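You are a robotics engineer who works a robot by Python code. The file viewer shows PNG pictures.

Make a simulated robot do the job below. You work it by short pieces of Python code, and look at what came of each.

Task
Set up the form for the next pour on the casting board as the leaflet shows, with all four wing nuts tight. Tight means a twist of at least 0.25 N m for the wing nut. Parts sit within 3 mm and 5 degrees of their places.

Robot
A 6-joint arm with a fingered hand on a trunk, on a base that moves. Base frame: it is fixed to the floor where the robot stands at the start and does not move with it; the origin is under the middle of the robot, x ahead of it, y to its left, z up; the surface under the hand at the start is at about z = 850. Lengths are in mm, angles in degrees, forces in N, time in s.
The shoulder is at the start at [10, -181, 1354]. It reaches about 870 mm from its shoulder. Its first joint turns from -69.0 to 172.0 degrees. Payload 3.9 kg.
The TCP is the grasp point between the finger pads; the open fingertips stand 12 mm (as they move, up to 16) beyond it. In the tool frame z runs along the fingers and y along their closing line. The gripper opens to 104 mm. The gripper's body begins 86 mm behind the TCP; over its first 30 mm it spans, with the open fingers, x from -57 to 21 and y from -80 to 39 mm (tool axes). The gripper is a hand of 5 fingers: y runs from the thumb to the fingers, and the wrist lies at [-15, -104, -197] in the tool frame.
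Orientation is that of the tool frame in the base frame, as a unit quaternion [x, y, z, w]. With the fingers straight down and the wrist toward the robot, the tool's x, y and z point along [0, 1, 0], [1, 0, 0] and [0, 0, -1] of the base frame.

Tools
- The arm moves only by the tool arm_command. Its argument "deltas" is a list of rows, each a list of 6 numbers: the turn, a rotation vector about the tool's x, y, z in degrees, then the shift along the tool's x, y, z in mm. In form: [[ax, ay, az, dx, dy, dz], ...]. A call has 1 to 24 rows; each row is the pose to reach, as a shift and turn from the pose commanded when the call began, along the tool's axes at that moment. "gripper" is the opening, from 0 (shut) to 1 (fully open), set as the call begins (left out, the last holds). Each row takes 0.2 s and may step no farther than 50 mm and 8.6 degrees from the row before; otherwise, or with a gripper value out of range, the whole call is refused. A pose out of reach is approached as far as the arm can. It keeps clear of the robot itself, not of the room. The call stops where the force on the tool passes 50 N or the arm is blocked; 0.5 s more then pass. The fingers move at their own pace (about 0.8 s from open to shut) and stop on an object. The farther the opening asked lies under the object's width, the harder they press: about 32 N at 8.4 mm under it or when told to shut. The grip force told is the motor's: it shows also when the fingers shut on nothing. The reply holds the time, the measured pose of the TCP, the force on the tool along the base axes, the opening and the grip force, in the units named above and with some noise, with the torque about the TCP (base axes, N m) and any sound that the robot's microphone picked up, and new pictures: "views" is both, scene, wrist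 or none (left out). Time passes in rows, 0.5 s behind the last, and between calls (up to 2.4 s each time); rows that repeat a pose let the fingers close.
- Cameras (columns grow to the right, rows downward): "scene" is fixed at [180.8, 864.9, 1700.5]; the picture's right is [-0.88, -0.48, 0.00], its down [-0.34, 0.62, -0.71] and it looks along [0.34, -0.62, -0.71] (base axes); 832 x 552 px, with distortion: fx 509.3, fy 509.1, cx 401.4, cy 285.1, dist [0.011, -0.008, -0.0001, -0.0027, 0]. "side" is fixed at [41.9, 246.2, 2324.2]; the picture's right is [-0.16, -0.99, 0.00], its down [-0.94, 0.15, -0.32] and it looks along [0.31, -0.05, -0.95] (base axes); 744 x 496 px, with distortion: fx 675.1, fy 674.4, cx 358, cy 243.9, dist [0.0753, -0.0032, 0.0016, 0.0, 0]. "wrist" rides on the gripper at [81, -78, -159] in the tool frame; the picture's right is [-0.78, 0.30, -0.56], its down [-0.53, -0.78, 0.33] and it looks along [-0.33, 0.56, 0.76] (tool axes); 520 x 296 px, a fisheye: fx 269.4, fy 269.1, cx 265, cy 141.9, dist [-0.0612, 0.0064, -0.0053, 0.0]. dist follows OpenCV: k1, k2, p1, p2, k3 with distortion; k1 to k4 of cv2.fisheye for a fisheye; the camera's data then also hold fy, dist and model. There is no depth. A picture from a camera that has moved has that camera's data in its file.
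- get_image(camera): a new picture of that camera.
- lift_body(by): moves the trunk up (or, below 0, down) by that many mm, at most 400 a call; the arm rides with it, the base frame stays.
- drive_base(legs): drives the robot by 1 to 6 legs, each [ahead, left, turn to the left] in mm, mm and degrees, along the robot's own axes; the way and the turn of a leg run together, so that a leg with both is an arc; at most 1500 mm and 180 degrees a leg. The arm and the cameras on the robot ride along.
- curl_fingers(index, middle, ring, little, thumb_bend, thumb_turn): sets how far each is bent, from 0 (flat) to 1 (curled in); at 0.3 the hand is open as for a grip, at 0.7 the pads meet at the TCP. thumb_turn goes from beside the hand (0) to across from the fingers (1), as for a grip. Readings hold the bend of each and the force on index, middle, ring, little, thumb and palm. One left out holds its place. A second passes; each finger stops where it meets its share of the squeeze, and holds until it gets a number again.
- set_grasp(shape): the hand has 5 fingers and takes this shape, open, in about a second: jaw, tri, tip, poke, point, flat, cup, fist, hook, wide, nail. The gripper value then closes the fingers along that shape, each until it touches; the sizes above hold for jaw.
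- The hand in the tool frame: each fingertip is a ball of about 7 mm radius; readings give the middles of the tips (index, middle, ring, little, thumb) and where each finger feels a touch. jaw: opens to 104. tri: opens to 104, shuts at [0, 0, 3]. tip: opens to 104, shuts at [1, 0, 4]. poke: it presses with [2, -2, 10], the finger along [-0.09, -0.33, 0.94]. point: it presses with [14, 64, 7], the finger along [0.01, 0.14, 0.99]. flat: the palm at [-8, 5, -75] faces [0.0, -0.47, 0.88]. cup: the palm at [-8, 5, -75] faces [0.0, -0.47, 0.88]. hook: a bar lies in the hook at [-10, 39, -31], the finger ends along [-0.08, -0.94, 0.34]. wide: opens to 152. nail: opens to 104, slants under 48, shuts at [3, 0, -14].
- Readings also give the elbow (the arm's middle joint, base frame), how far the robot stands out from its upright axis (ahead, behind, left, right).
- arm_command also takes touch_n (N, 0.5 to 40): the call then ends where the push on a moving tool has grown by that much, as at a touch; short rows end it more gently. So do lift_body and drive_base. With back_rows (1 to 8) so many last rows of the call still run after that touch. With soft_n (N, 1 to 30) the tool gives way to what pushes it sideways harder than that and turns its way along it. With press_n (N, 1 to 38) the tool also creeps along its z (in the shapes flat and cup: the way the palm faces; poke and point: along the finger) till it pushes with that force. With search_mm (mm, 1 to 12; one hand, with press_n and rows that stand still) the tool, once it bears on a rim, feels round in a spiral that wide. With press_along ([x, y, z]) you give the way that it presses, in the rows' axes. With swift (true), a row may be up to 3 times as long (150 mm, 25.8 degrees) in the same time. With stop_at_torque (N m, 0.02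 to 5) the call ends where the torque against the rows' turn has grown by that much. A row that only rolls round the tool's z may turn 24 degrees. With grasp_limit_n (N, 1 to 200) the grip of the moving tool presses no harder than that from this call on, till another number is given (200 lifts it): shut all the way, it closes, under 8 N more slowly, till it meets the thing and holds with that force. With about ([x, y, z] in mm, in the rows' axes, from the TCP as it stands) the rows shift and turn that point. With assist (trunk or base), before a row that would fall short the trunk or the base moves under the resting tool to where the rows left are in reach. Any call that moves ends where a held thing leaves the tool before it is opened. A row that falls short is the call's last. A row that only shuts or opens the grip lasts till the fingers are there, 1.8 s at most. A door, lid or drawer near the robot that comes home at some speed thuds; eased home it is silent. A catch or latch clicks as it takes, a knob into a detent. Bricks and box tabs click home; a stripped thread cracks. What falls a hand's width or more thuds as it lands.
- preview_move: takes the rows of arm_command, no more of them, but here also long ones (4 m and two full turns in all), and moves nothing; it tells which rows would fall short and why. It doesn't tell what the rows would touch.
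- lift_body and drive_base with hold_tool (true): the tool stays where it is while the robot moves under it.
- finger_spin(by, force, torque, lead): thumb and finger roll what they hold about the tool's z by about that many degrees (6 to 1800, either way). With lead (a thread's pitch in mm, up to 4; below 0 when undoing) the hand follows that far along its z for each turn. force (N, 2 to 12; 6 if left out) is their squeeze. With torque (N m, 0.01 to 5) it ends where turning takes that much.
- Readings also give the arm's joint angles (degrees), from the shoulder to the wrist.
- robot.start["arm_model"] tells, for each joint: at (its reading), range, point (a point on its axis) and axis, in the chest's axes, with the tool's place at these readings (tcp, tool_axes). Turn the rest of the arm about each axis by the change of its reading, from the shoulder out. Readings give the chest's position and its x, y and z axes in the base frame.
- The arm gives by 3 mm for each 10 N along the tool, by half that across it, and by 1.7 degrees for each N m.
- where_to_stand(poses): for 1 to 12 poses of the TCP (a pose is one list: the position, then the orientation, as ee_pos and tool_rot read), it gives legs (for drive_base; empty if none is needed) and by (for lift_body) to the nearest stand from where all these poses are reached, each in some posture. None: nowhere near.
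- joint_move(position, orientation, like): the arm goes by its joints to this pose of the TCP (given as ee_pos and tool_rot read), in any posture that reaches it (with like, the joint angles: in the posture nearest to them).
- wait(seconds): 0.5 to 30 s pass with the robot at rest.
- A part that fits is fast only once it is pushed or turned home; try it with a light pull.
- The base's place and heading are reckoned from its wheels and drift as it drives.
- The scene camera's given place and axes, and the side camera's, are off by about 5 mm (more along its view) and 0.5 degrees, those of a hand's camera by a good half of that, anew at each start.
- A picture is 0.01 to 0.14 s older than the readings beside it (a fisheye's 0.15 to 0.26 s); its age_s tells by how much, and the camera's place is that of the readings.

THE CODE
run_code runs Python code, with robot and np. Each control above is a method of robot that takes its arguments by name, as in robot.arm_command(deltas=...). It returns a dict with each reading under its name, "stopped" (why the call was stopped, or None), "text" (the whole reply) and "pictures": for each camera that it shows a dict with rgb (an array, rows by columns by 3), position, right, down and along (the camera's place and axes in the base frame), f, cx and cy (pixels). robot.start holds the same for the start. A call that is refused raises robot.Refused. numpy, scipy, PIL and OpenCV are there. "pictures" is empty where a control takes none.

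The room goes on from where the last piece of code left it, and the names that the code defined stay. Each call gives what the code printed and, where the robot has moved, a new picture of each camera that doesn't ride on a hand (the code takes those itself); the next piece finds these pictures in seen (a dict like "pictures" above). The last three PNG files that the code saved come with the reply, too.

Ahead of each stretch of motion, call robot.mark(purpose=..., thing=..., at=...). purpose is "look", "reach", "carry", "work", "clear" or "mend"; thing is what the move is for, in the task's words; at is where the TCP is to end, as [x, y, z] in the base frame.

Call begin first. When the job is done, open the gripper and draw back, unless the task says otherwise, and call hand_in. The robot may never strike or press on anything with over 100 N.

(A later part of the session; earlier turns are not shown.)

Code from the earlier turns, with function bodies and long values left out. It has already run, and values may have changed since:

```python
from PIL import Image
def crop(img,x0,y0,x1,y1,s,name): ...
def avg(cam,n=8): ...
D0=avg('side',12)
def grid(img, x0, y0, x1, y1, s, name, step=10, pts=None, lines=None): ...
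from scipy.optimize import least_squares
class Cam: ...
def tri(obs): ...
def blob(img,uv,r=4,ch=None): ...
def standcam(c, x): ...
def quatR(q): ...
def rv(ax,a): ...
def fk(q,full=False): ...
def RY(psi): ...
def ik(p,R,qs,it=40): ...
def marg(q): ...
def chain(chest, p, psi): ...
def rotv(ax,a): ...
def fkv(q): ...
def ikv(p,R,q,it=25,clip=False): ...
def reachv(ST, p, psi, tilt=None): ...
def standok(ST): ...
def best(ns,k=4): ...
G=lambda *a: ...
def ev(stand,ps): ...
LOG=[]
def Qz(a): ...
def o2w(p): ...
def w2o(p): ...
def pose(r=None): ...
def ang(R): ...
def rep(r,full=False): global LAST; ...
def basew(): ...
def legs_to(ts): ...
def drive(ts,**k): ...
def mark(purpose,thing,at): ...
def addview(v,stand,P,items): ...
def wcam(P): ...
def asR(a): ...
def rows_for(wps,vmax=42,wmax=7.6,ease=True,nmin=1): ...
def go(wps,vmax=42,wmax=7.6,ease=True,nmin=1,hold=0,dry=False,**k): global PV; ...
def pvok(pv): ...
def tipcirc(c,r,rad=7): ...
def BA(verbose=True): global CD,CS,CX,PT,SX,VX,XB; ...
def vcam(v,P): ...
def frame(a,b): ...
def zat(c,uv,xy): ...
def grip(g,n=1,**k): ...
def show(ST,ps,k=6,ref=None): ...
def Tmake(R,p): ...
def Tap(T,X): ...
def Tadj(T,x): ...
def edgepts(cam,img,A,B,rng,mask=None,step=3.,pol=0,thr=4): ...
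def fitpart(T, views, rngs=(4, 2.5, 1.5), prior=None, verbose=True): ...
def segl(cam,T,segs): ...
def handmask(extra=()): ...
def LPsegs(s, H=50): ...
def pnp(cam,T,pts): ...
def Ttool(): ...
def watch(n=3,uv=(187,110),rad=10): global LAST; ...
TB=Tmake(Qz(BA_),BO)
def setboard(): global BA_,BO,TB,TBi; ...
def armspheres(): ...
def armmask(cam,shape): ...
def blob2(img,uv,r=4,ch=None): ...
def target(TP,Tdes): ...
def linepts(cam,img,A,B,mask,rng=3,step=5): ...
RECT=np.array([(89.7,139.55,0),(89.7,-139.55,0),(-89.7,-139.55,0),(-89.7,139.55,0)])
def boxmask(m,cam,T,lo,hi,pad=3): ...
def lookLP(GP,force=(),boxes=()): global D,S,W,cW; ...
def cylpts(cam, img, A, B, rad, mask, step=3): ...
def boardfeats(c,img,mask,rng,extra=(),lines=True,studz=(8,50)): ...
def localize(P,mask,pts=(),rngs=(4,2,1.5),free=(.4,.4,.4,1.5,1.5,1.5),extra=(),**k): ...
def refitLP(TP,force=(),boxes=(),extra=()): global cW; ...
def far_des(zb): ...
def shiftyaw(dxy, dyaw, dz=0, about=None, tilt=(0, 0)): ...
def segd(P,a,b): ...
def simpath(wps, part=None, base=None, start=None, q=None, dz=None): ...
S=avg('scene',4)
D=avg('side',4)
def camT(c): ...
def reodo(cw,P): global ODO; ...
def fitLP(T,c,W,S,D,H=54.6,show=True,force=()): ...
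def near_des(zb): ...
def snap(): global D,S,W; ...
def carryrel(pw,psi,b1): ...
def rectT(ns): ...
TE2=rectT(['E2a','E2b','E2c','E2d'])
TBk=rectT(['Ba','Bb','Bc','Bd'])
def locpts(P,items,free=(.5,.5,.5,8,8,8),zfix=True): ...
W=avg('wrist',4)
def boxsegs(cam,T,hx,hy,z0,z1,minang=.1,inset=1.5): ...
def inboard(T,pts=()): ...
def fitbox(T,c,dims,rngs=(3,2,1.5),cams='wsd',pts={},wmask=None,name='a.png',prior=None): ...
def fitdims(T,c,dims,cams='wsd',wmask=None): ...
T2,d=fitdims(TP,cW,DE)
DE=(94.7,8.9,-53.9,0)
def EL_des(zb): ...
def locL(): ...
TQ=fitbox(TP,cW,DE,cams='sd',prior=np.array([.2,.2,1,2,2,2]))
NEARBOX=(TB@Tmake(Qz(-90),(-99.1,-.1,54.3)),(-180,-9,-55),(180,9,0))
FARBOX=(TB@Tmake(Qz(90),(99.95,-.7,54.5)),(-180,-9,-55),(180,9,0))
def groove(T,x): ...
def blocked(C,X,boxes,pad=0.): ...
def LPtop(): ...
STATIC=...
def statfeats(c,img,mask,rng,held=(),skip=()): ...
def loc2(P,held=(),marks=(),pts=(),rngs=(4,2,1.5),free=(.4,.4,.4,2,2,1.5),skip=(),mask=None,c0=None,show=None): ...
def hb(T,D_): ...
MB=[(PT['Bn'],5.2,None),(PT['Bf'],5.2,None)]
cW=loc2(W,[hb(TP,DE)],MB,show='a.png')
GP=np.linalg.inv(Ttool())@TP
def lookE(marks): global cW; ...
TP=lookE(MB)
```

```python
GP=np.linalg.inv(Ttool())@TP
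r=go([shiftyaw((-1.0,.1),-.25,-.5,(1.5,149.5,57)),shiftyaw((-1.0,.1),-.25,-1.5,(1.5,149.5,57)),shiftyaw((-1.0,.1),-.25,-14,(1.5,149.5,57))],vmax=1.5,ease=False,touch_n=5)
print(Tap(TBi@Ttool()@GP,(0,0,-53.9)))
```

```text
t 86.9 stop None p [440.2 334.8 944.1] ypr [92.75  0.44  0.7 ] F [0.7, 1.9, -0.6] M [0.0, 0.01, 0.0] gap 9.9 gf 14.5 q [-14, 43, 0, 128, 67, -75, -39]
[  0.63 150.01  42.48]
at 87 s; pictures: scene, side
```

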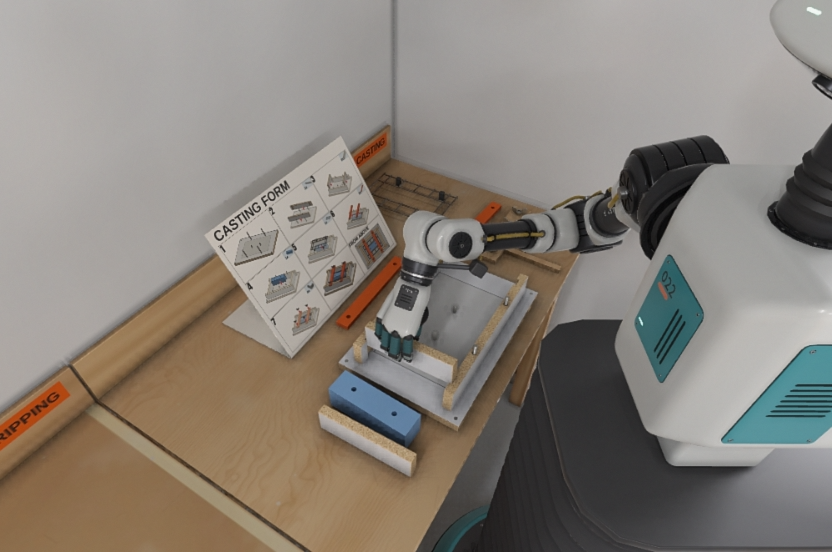

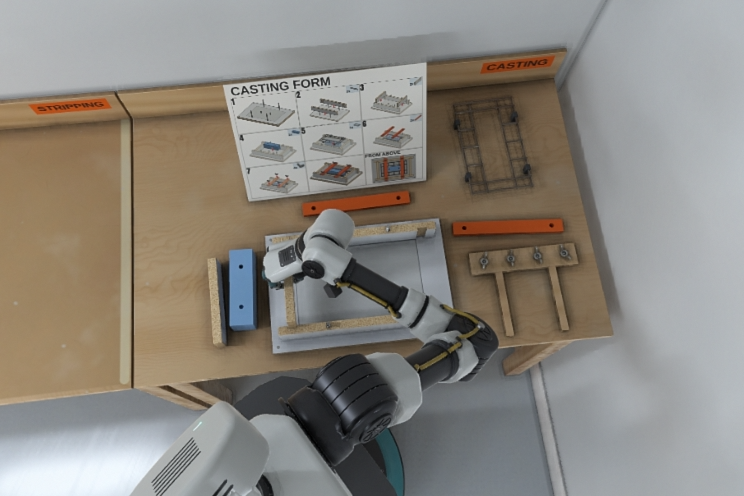

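```python
r=go([shiftyaw((0,.5),0,-47)],vmax=5,ease=False,touch_n=7)
print(Tap(TBi@Ttool()@GP,(0,0,-53.9)))
snap(); grid(W['rgb'],0,0,520,296,2.8,'a.png',step=20)
for s in [(-150,350,28,0),(-150,330,30,0),(-130,350,28,0)]:
    ev(s,[((438,499,884),91),((438,499,965),91),((424,36,903),93),((424,36,985),93),((457,440,884),87),((457,440,990),87),((432,185,900),0),((432,185,990),0)])
```

```text
t 89.7 stop stopped in row 10: the force on the tool changed by as much as was asked; the commanded pose now lies on the row's line, as far along as the tool got p [439.2 336.2 902.3] ypr [92.75  0.33  0.69] F [0.1, -1.2, -0.5] M [-0.03, 0.01, 0.01] gap 10.0 gf 13.6 q [-13, 35, 0, 122, 62, -77, -46]
[ -0.43 151.29   0.68]
(-150, 350, 28, 0) (438, 499, 884) 91 24 [40, 2, 0, 55, 35, -79, -66] elbow [ 157.  301. 1122.]
(-150, 350, 28, 0) (438, 499, 965) 91 23 [41, 2, 0, 69, 34, -91, -57] elbow [ 158.  301. 1123.]
(-150, 350, 28, 0) (424, 36, 903) 93 26 [17, 55, 0, 56, 89, -88, -94] elbow [ 144.   -1. 1180.]
(-150, 350, 28, 0) (424, 36, 985) 93 27 [10, 66, 0, 70, 101, -87, -83] elbow [ 131.  -45. 1229.]
(-150, 350, 28, 0) (457, 440, 884) 87 31 [37, 8, 0, 59, 40, -80, -64] elbow [ 162.  261. 1113.]
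(-150, 350, 28, 0) (457, 440, 990) 87 20 [39, 10, 0, 76, 40, -95, -53] elbow [ 171.  256. 1120.]
(-150, 350, 28, 0) (432, 185, 900) 0 42 [-2, 29, 0, 101, 8, -67, 36] elbow [  37.   65. 1065.]
(-150, 350, 28, 0) (432, 185, 990) 0 30 [0, 39, 0, 113, 16, -80, 41] elbow [  66.   29. 1096.]
(-150, 330, 30, 0) (438, 499, 884) 91 24 [41, 2, 0, 54, 34, -78, -64] elbow [ 160.  292. 1124.]
(-150, 330, 30, 0) (438, 499, 965) 91 24 [41, 2, 0, 69, 34, -90, -56] elbow [ 161.  291. 1125.]
(-150, 330, 30, 0) (424, 36, 903) 93 31 [10, 57, 0, 63, 94, -84, -90] elbow [ 140.  -30. 1185.]
(-150, 330, 30, 0) (424, 36, 985) 93 34 [2, 71, 0, 75, 108, -80, -82] elbow [ 134.  -73. 1248.]
(-150, 330, 30, 0) (457, 440, 884) 87 31 [37, 8, 0, 59, 39, -79, -62] elbow [ 165.  251. 1112.]
(-150, 330, 30, 0) (457, 440, 990) 87 21 [39, 10, 0, 76, 40, -94, -51] elbow [ 174.  247. 1119.]
(-150, 330, 30, 0) (432, 185, 900) 0 41 [-3, 29, 0, 102, 7, -68, 39] elbow [  42.   52. 1063.]
(-150, 330, 30, 0) (432, 185, 990) 0 29 [-1, 38, 0, 114, 15, -81, 43] elbow [  73.   18. 1094.]
(-130, 350, 28, 0) (438, 499, 884) 91 23 [36, 1, 0, 63, 34, -81, -63] elbow [ 157.  297. 1104.]
(-130, 350, 28, 0) (438, 499, 965) 91 21 [37, 1, 0, 76, 33, -93, -55] elbow [ 162.  299. 1108.]
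(-130, 350, 28, 0) (424, 36, 903) 93 31 [7, 59, 0, 65, 96, -83, -91] elbow [ 142.  -27. 1189.]
(-130, 350, 28, 0) (424, 36, 985) 93 36 [-1, 73, 0, 76, 111, -79, -83] elbow [ 136.  -69. 1259.]
(-130, 350, 28, 0) (457, 440, 884) 87 30 [33, 8, 0, 67, 39, -82, -61] elbow [ 163.  254. 1095.]
(-130, 350, 28, 0) (457, 440, 990) 87 18 [35, 9, 0, 83, 40, -96, -51] elbow [ 176.  252. 1105.]
(-130, 350, 28, 0) (432, 185, 900) 0 38 [-6, 30, 0, 105, 8, -68, 39] elbow [  41.   54. 1065.]
(-130, 350, 28, 0) (432, 185, 990) 0 26 [-4, 40, 0, 118, 16, -80, 45] elbow [  73.   13. 1101.]
at 90 s; pictures: scene, side, a.png
```

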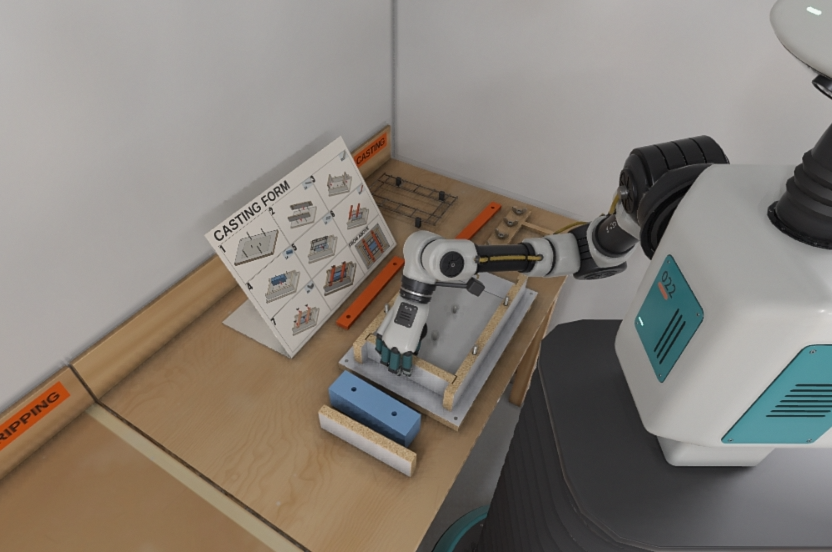

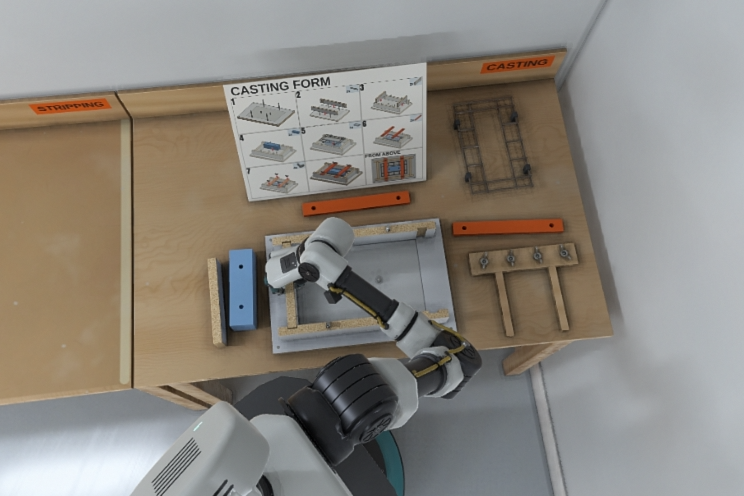

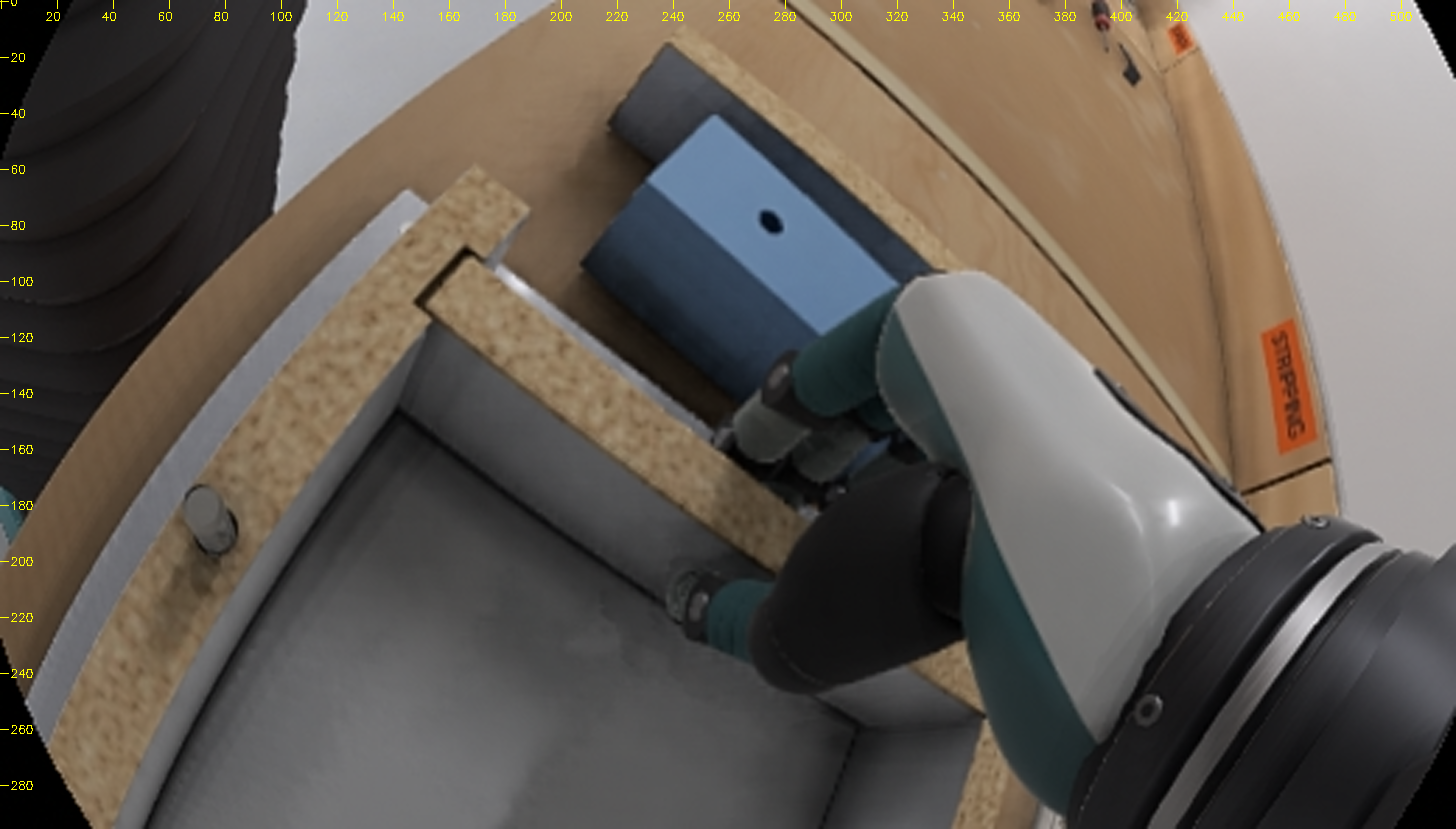

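```python
p,R=pose(); mark('clear','end panel',p+[0,0,50])
grip(28/104)
e2=TE2[:3,3]; mark('reach','end panel',(e2[0],e2[1],886))
go([(p+[0,0,35],R),(p+[0,30,56],92),((e2[0],e2[1]-25,948),92),((e2[0],e2[1],935),92)],vmax=36)
drive([(-145,340,29)],hold_tool=True)
rep(robot.wait(seconds=0.5)); snap()
STATIC['EL']=(TB@Tmake(np.eye(3),(.3,150,54)),(-94.7,-8.9,-53.9),(94.7,8.9,0))
grid(W['rgb'],0,0,520,296,2.8,'a.png',step=20,pts=wcam(W).proj(np.array([PT[n] for n in PT if not n.startswith(('L','E1'))])))
```

```text
t 91.0 stop None p [438.9 335.9 902.1] ypr [92.75  0.44  0.7 ] F [0.6, 0.2, 0.2] M [0.01, -0.02, -0.01] gap 28.1 gf 0.1 q [-14, 35, 0, 122, 62, -77, -46]
[[6.0, 21.2, 3.9], [-11.3, 21.1, 3.5], [-28.2, 20.2, -0.1], [-42.9, 23.3, -11.5], [-0.4, -22.3, 3.0]] [0.0, 0.0, 0.0, 0.0, 0.0, 0.0]
Traceback (most recent call last):
  File "code58", line 5, in <module>
    go([(p+[0,0,35],R),(p+[0,30,56],92),((e2[0],e2[1]-25,948),92),((e2[0],e2[1],935),92)],vmax=36)
    ~~^^^^^^^^^^^^^^^^^^^^^^^^^^^^^^^^^^^^^^^^^^^^^^^^^^^^^^^^^^^^^^^^^^^^^^^^^^^^^^^^^^^^^^^^^^^^
  File "code14", line 28, in go
    assert pvok(pv),pv['text']
           ~~~~^^^^
AssertionError: would fall short: row 7, 8 (row 7: the arm would meet the robot's body; short by 10.0 mm and 0.0 degrees; another posture of the arm reaches the last pose; with assist the robot looks for a place from which the rows are in reach)
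fingertips at the last pose, as now bent (base frame): [[435.0, 527.0, 931.0], [452.0, 528.0, 931.0], [469.0, 529.0, 935.0], [484.0, 531.0, 947.0], [443.0, 485.0, 932.0]]
at 91 s; pictures: scene, side
```

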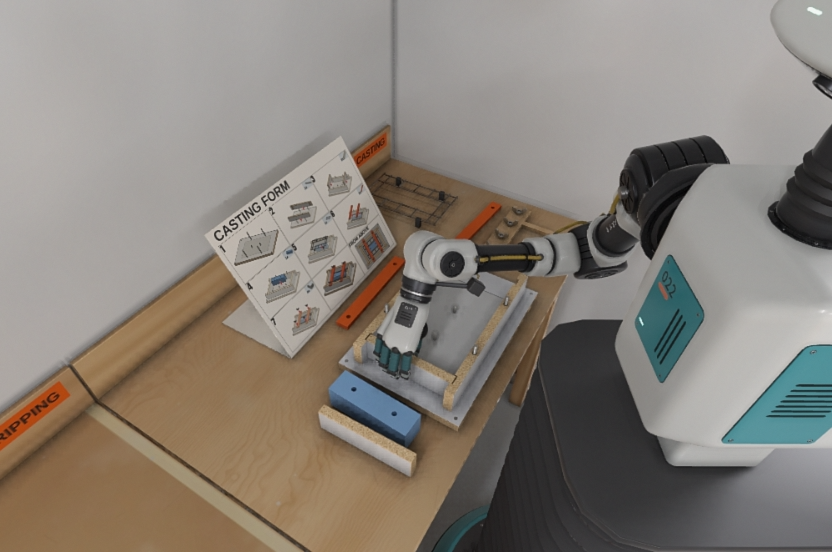

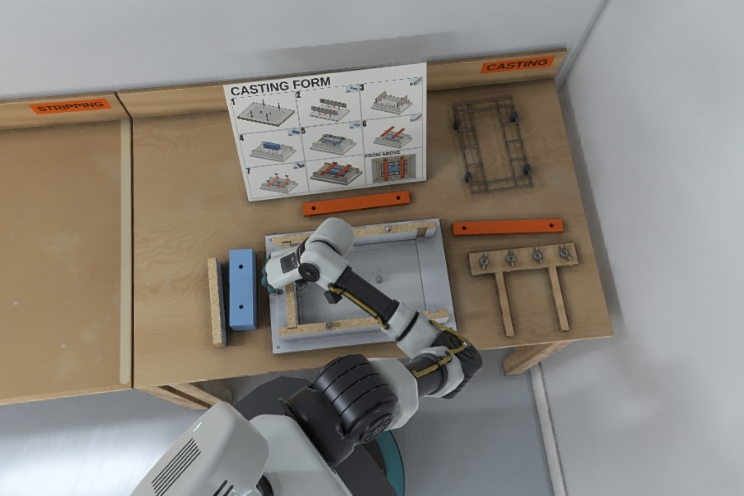

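```python
go([(p+[0,0,35],R),(p+[0,25,55],92),(p+[0,70,56],92)],vmax=36)
drive([(-145,340,29)],hold_tool=True)
go([((e2[0],e2[1]-20,950),92),((e2[0],e2[1],932),92)],vmax=30,hold=3)
snap()
STATIC['EL']=(TB@Tmake(np.eye(3),(.3,150,54)),(-94.7,-8.9,-53.9),(94.7,8.9,0))
grid(W['rgb'],0,0,520,296,2.8,'a.png',step=20,pts=wcam(W).proj(np.array([PT[n] for n in PT if not n.startswith(('L','E1'))])))
```

```text
t 92.7 stop None p [440.2 405.1 957.3] ypr [92.17 -0.12  0.23] F [0.5, -0.3, -0.3] M [-0.01, -0.02, 0.0] gap 27.8 gf 0.1 q [-2, 16, 0, 127, 48, -98, -41]
t 97.1 stop None p [442.  410.8 956.9] ypr [92.17  0.11  0.  ] F [-0.4, -0.5, -0.3] M [-0.02, -0.01, 0.0] gap 27.8 gf 0.1 q [33, 12, 0, 80, 44, -94, -58]
legs [[-191.8, 39.3, 0.3]] base [-146.07  338.69   29.25]
t 99.5 stop None p [435.2 497.3 931.7] ypr [92.17  0.11  0.  ] F [0.6, 1.5, 0.5] M [-0.01, 0.02, 0.03] gap 27.8 gf 0.1 q [39, 1, 0, 66, 34, -87, -60]
at 100 s; pictures: scene, side, a.png
```

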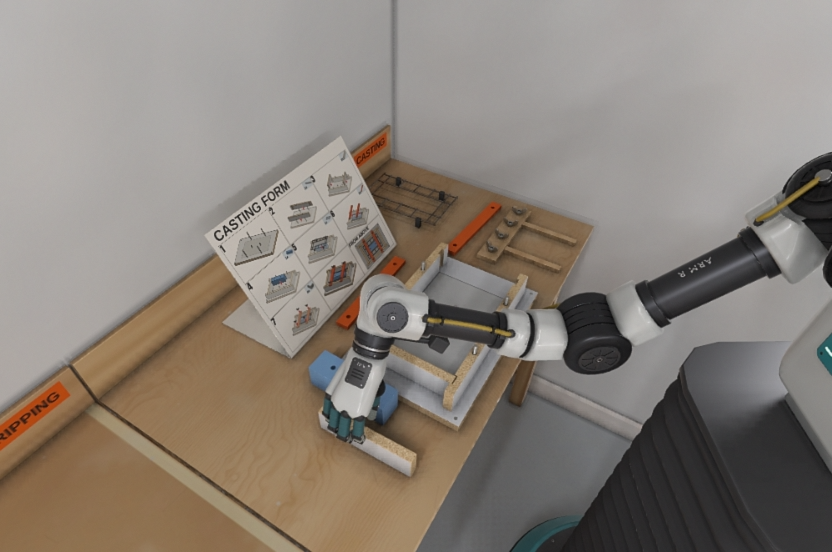

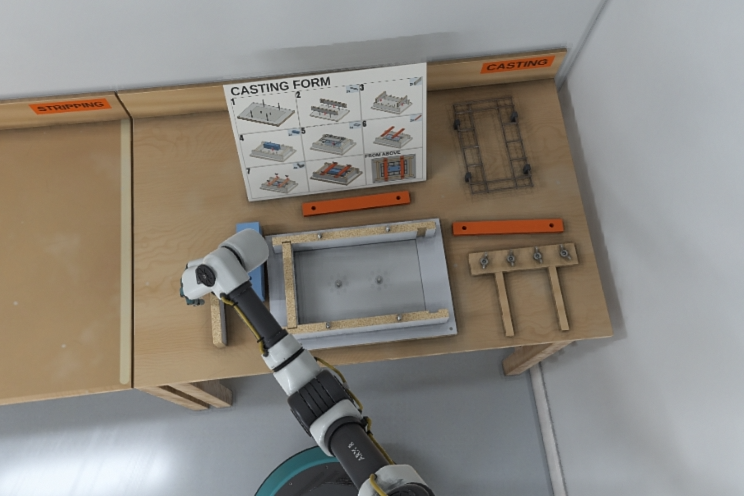

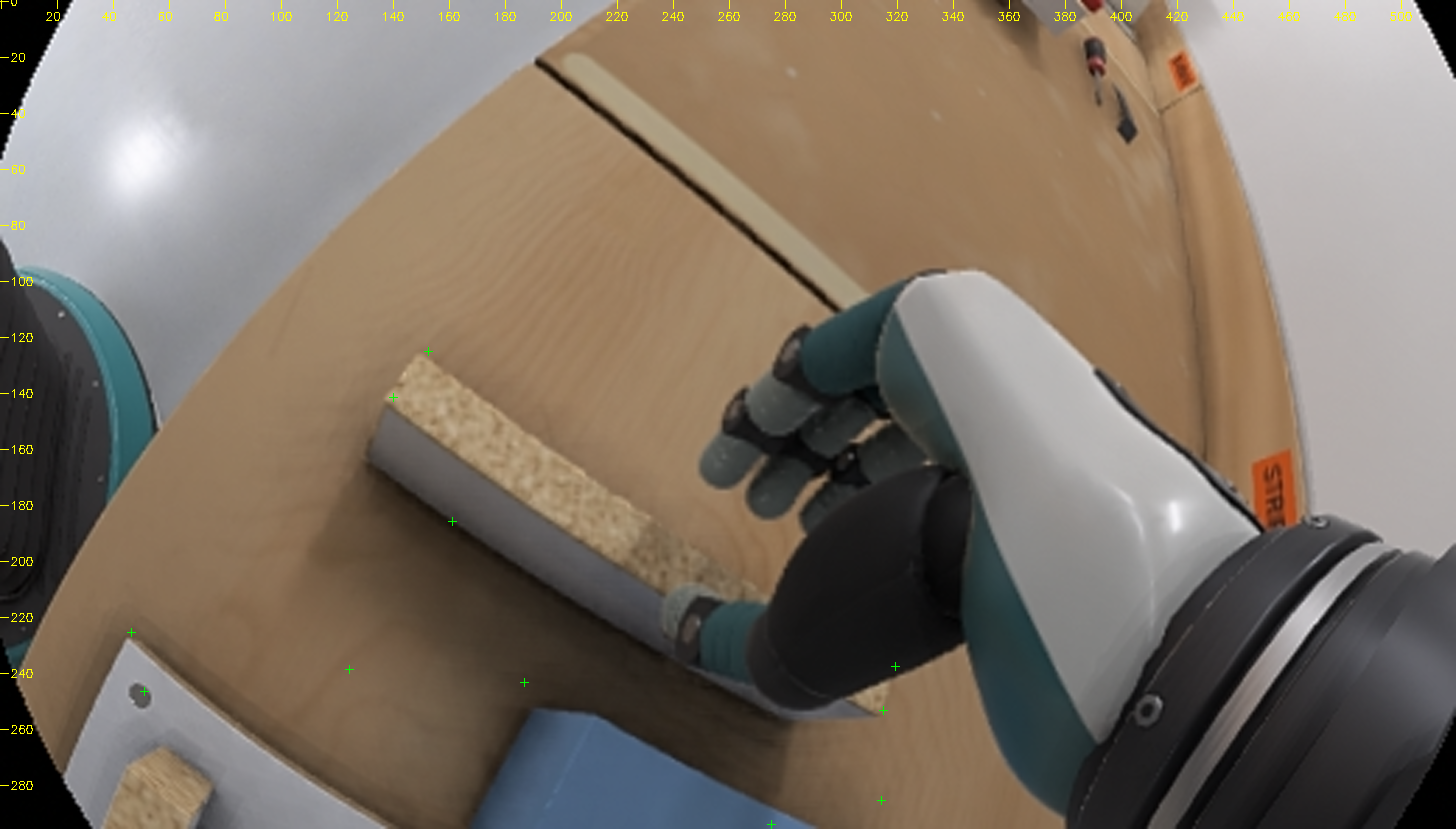

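```python
for l in LOG[-3:]: print(l['text'][:900]); print('--')
def diffimg(A,B): return np.clip(np.abs(A.astype(int)-B.astype(int))*2,0,255).astype(np.uint8)
grid(S['rgb'],280,230,560,490,4.5,'a.png',step=20)
grid(D['rgb'],170,180,480,370,4.5,'b.png',step=20)
Image.fromarray(np.vstack([diffimg(D['rgb'],D0['rgb'])])).resize((1488,992)).save('c.png')
```

```text
t: 92.7
ee_pos: [444.6, 413.5, 957.3]
tool_rot: [-0.022, 1.0, -0.001, -0.002]
wrist_force: [0.5, -0.3, -0.3]
moment: [-0.01, -0.02, 0.0]
finger_gap: 27.8
grasp_force: 0.1
shape: jaw
bend: [0.59, 0.59, 0.6, 0.59, 0.59, 1.0]
finger forces: [0.1, 0.0, 0.0, 0.1, 0.0, 0.0]
fingertips: [[6.0, 21.2, 3.9], [-11.3, 21.1, 3.5], [-28.2, 20.2, -0.1], [-42.2, 23.8, -11.5], [-0.4, -22.3, 3.0]]
joint angles: [-1.5, 16.4, 0.0, 126.9, 48.1, -97.9, -41.2]
elbow: [205.2, 178.9, 1033.8]
joints allow a turn about the tool's z of: [30.0, -30.0]
trunk travel left (down, up): [-458.0, -1.0]
robot x, y, heading: [46.4, 404.0, 29.0]
stands out: [424.0, 297.0, 297.0, 339.0]
chest position: [19.5, 385.4, 1354.5]
chest axes: [[0.8754, 0.4833, 0.0], [-0.4833, 0.8754, 0.0026], [0.0012, -0.0023, 1.0]]
--
t: 97.1
ee_pos: [446.3, 419.2, 956.9]
tool_rot: [-0.022, 1.0, 0.001, 0.0]
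wrist_force: [-0.4, -0.5, -0.3]
moment: [-0.02, -0.01, 0.0]
finger_gap: 27.8
grasp_force: 0.1
shape: jaw
bend: [0.59, 0.59, 0.6, 0.59, 0.59, 1.0]
finger forces: [0.0, 0.1, 0.1, 0.1, 0.0, 0.0]
fingertips: [[6.0, 21.2, 3.9], [-11.3, 21.1, 3.5], [-28.2, 20.2, -0.1], [-42.2, 23.8, -11.5], [-0.4, -22.3, 3.0]]
joint angles: [32.8, 12.3, 0.0, 79.5, 44.5, -94.2, -57.5]
elbow: [163.9, 229.7, 1098.0]
trunk travel left (down, up): [-458.0, -1.0]
robot x, y, heading: [-141.3, 343.5, 29.6]
stands out: [615.0, 315.0, 285.0, 372.0]
chest position: [-165.3, 327.1, 1353.4]
chest axes: [[0.8695, 0.494, -0.0006], [-0.494, 0.8695, 0.0022], [0.0017, -0.0016, 1.0]]
--
t: 99.5
ee_pos: [439.0, 505.6, 931.7]
tool_rot: [-0.022, 1.0, 0.001, 0.0]
wrist_force: [0.6, 1.5, 0.5]
mean force: [-0.28, 0.03, -0.02]
moment: [-0.01, 0.02, 0.03]
finger_gap: 27.8
grasp_force: 0.1
shape: jaw
bend: [0.59, 0.59, 0.6, 0.59, 0.59, 1.0]
finger forces: [0.0, 0.0, 0.0, 0.0, 0.0, 0.0]
fingertips: [[6.0, 21.2, 3.9], [-11.3, 21.1, 3.5], [-28.2, 20.2, -0.1], [-42.2, 23.8, -11.5], [-0.4, -22.3, 3.0]]
joint angles: [38.6, 1.3, 0.0, 66.2, 33.7, -86.7, -60.2]
elbow: [159.6, 301.3, 1114.6]
joints allow a turn about the tool's z of: [60.0, -30.0]
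trunk travel left (down, up): [-458.0, -1.0]
robot x, y, heading: [-141.2, 343.5, 29.6]
stands out: [653.0, 315.0, 285.0, 294.0]
chest position: [-163.7, 327.2, 1352.8]
chest axes: [[0.8695, 0.494, -0.0015], [-0.494, 0.8695, 0.002], [0.0023, -0.001, 1.0]]
--
at 100 s; pictures: a.png, b.png, c.png
```

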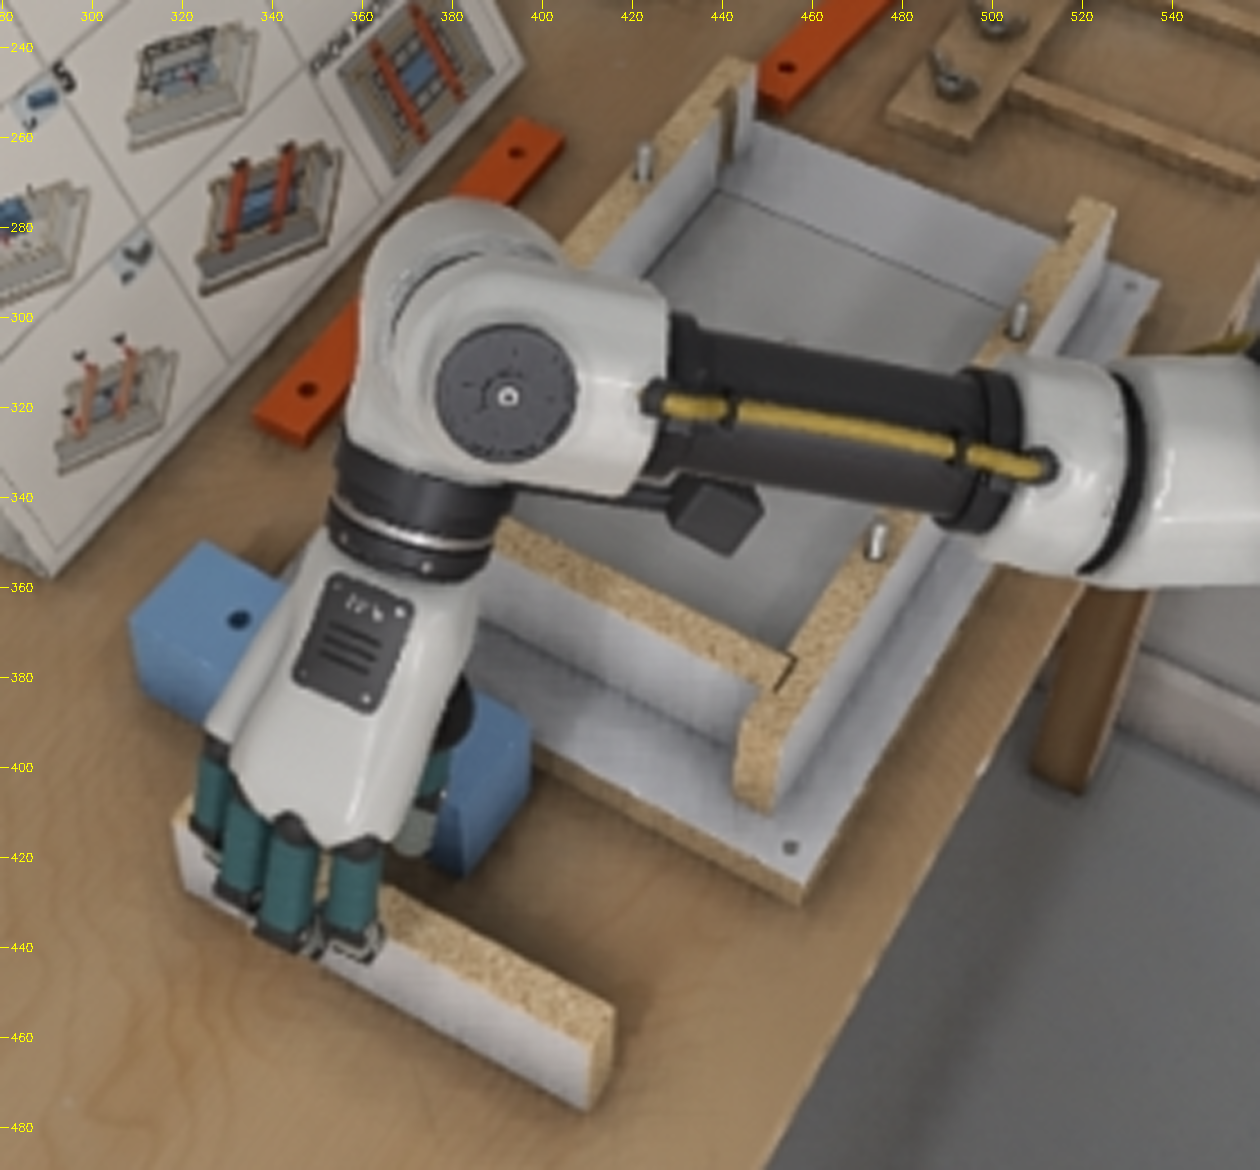

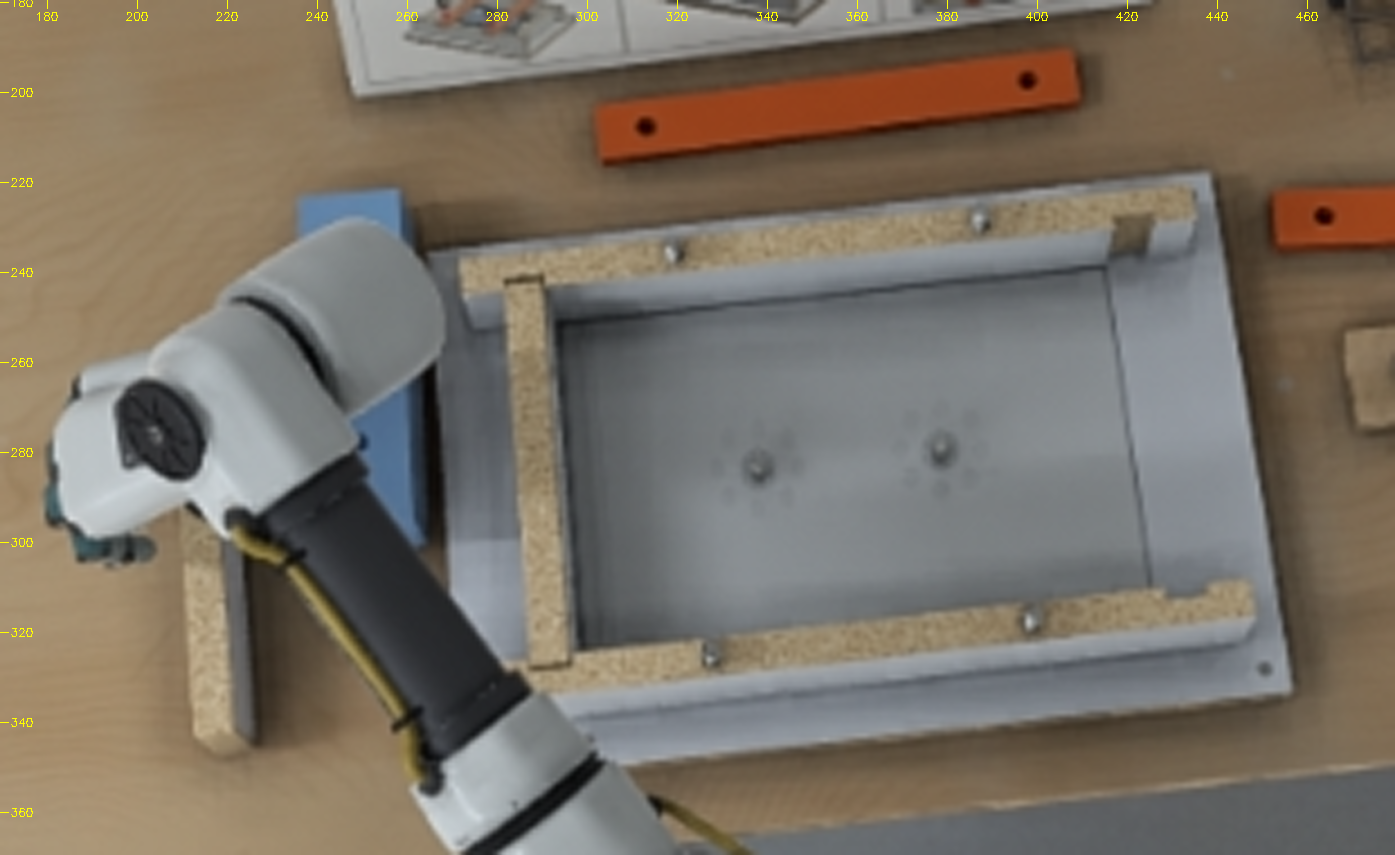

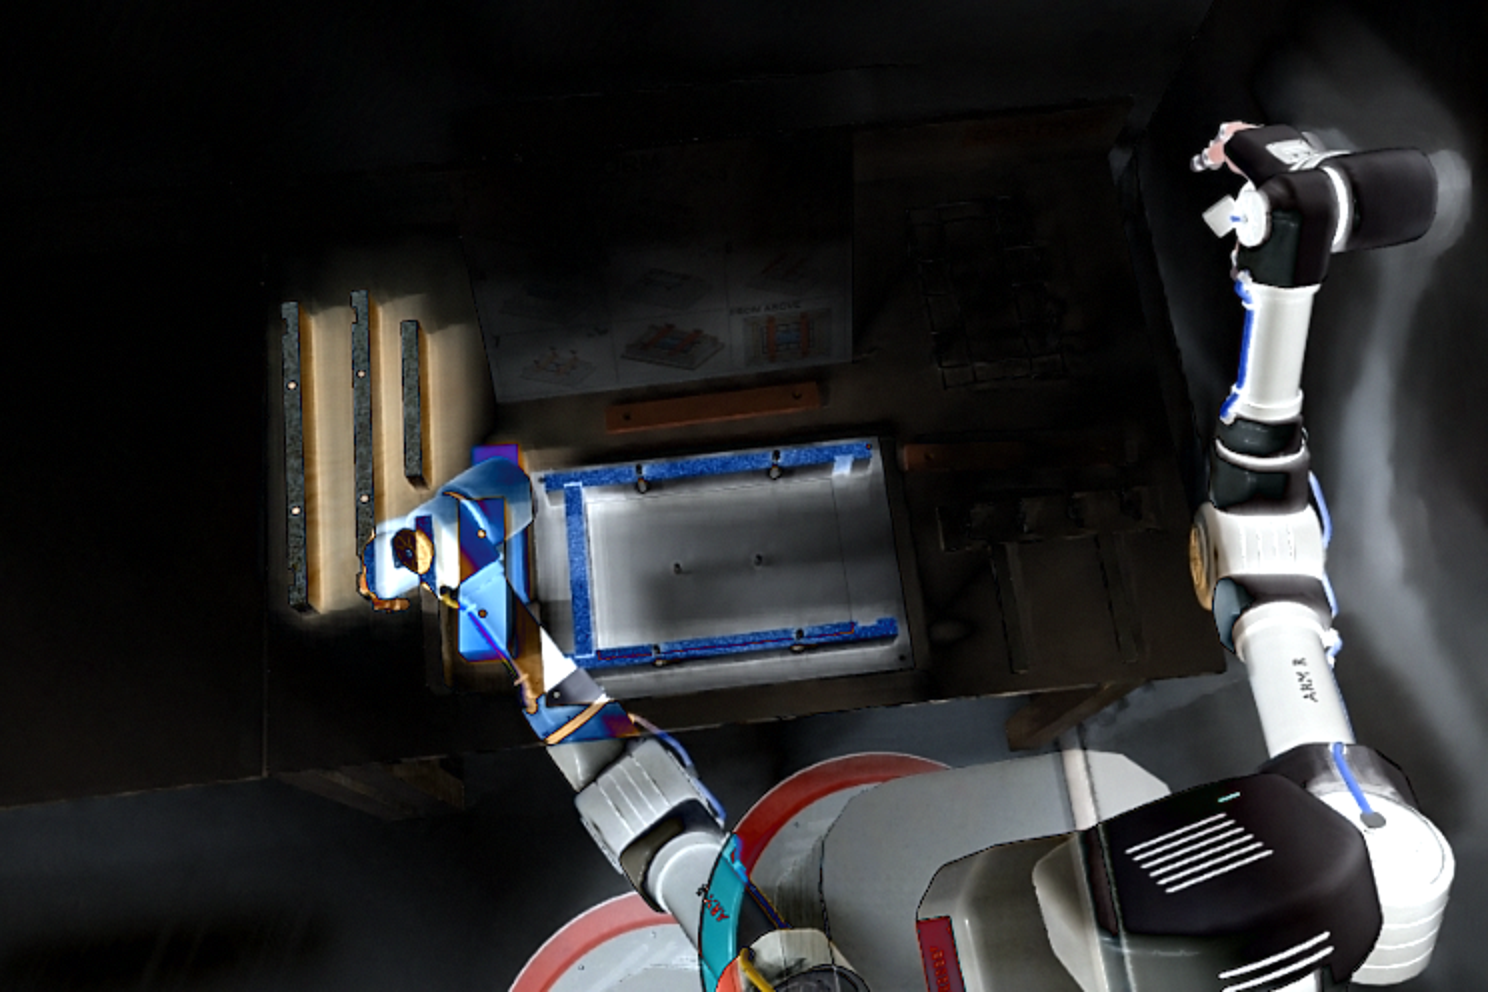

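```python
del STATIC['block']
cW=locpts(W,[('scNL',(49.7,247.5),6),('bdNL',(45.5,227),0),('E2d',(149.3,125.5),0),('E2c',(136.5,141),0),('E2b',(313.5,255),0)])
print(pose()[0],ang(pose()[1]))
go([((e2[0],e2[1]+.5,912),92),((e2[0],e2[1]+.5,884),92)],vmax=20)
r=grip(0,3,grasp_limit_n=14)
W=avg('wrist',4); grid(W['rgb'],0,0,520,296,2.8,'a.png',step=20)
```

```text
[-0.27  2.02 -0.36  0.04  0.08 -0.02  0.05 -0.04 -0.07] [array([-0.09, -0.06]), array([-0.71,  0.01]), array([0.28, 0.41]), array([0.55, 1.5 ]), array([ 0.23, -1.54])]
ODO [-6.16 -6.25 -0.71] dz -0.09
[436.63 498.84 931.7 ] [91.81  0.11  0.  ]
t 100.8 stop None p [438.8 498.1 886.3] ypr [92.04  0.11  0.  ] F [-0.1, 0.5, -0.2] M [0.01, -0.03, 0.0] gap 27.8 gf 0.0 q [39, 1, 0, 57, 34, -79, -65]
t 102.1 stop None p [438.9 498.  886.2] ypr [92.04  0.11  0.  ] F [0.5, -0.1, 0.2] M [-0.01, -0.01, -0.02] gap 13.6 gf 13.8 q [39, 1, 0, 57, 34, -79, -65]
[[5.6, 14.3, 3.6], [-11.4, 12.2, 4.2], [-28.3, 8.3, 0.9], [-41.6, 8.6, -11.6], [2.1, -15.5, 2.8]] [7.9, 2.7, 2.6, 0.0, 13.3, 0.0]
at 102 s; pictures: scene, side, a.png
```

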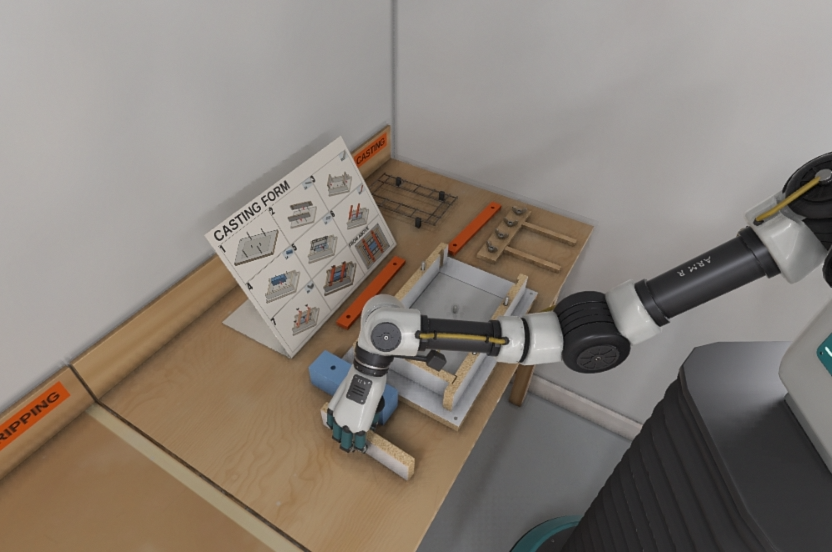

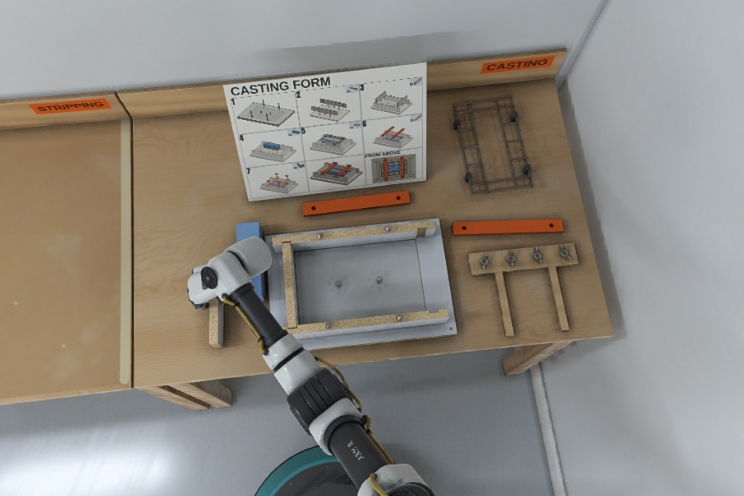

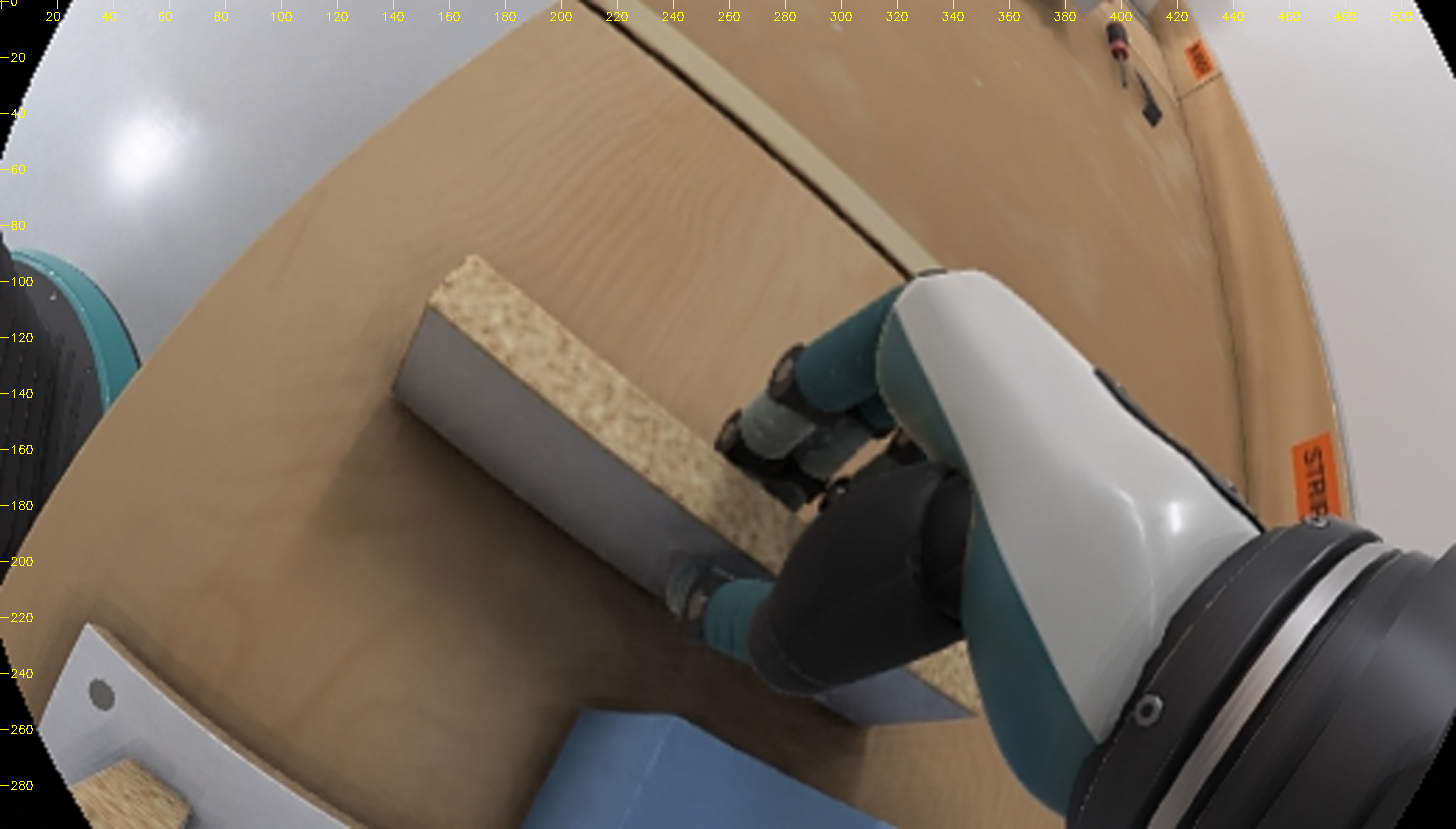

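```python
del STATIC['E2']
ER=Tap(TB,(0.4,-150.5,0)); mark('carry','end panel',(ER[0],ER[1],903))
p,R=pose()
r=go([((p[0],p[1],930),R),((p[0],p[1]-20,975),92),((436,360,998),93),((427,110,995),93.5),((ER[0],ER[1],968),93.5)],vmax=40,hold=3); print(r['fingertips'],r['finger forces'])
snap()
c=wcam(W); T=Ttool()@GP
cW=loc2(W,[hb(T,DE)],[],rngs=(6,3,1.5),show='a.png')
T=camT(cW)@np.linalg.inv(camT(c))@T
TP=fitbox(T,cW,DE,rngs=(5,3,1.5)); inboard(TP,[(94.7,0,-53.9),(-94.7,0,-53.9)])
grid(W['rgb'],110,80,360,296,6,'b.png',lines=segl(cW,TP,boxsegs(cW,TP,*DE))+[cW.proj(g) for g in groove(NEARBOX[0],150.2)+groove(FARBOX[0],-150.2)])
```

```text
t 106.6 stop None p [426.8  38.1 969.6] ypr [93.53 -0.35  0.22] F [0.7, 0.2, -1.3] M [0.0, -0.01, -0.02] gap 12.5 gf 13.8 q [6, 66, 0, 73, 102, -83, -83]
[[6.3, 13.0, 4.1], [-11.4, 12.2, 4.2], [-27.2, 8.6, 1.1], [-41.6, 8.6, -11.6], [1.0, -15.5, 2.7]] [7.7, 3.2, 3.9, 0.0, 14.7, 0.0]
loc n 319 adj [ 0.01 -0.    0.22  0.95  2.18 -0.01] med 0.34 pts []
fit n 256 med 0.64 sd [0.11 0.12 0.06 0.12 0.09 0.14]
in board [   5.16 -147.58  117.61] x [1.0, -0.0088, 0.0037] z [-0.0035, 0.0174, 0.9998] [[100.05, -149.35, 64.07], [-89.34, -147.69, 63.37]]
at 107 s; pictures: scene, side, a.png, b.png
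```

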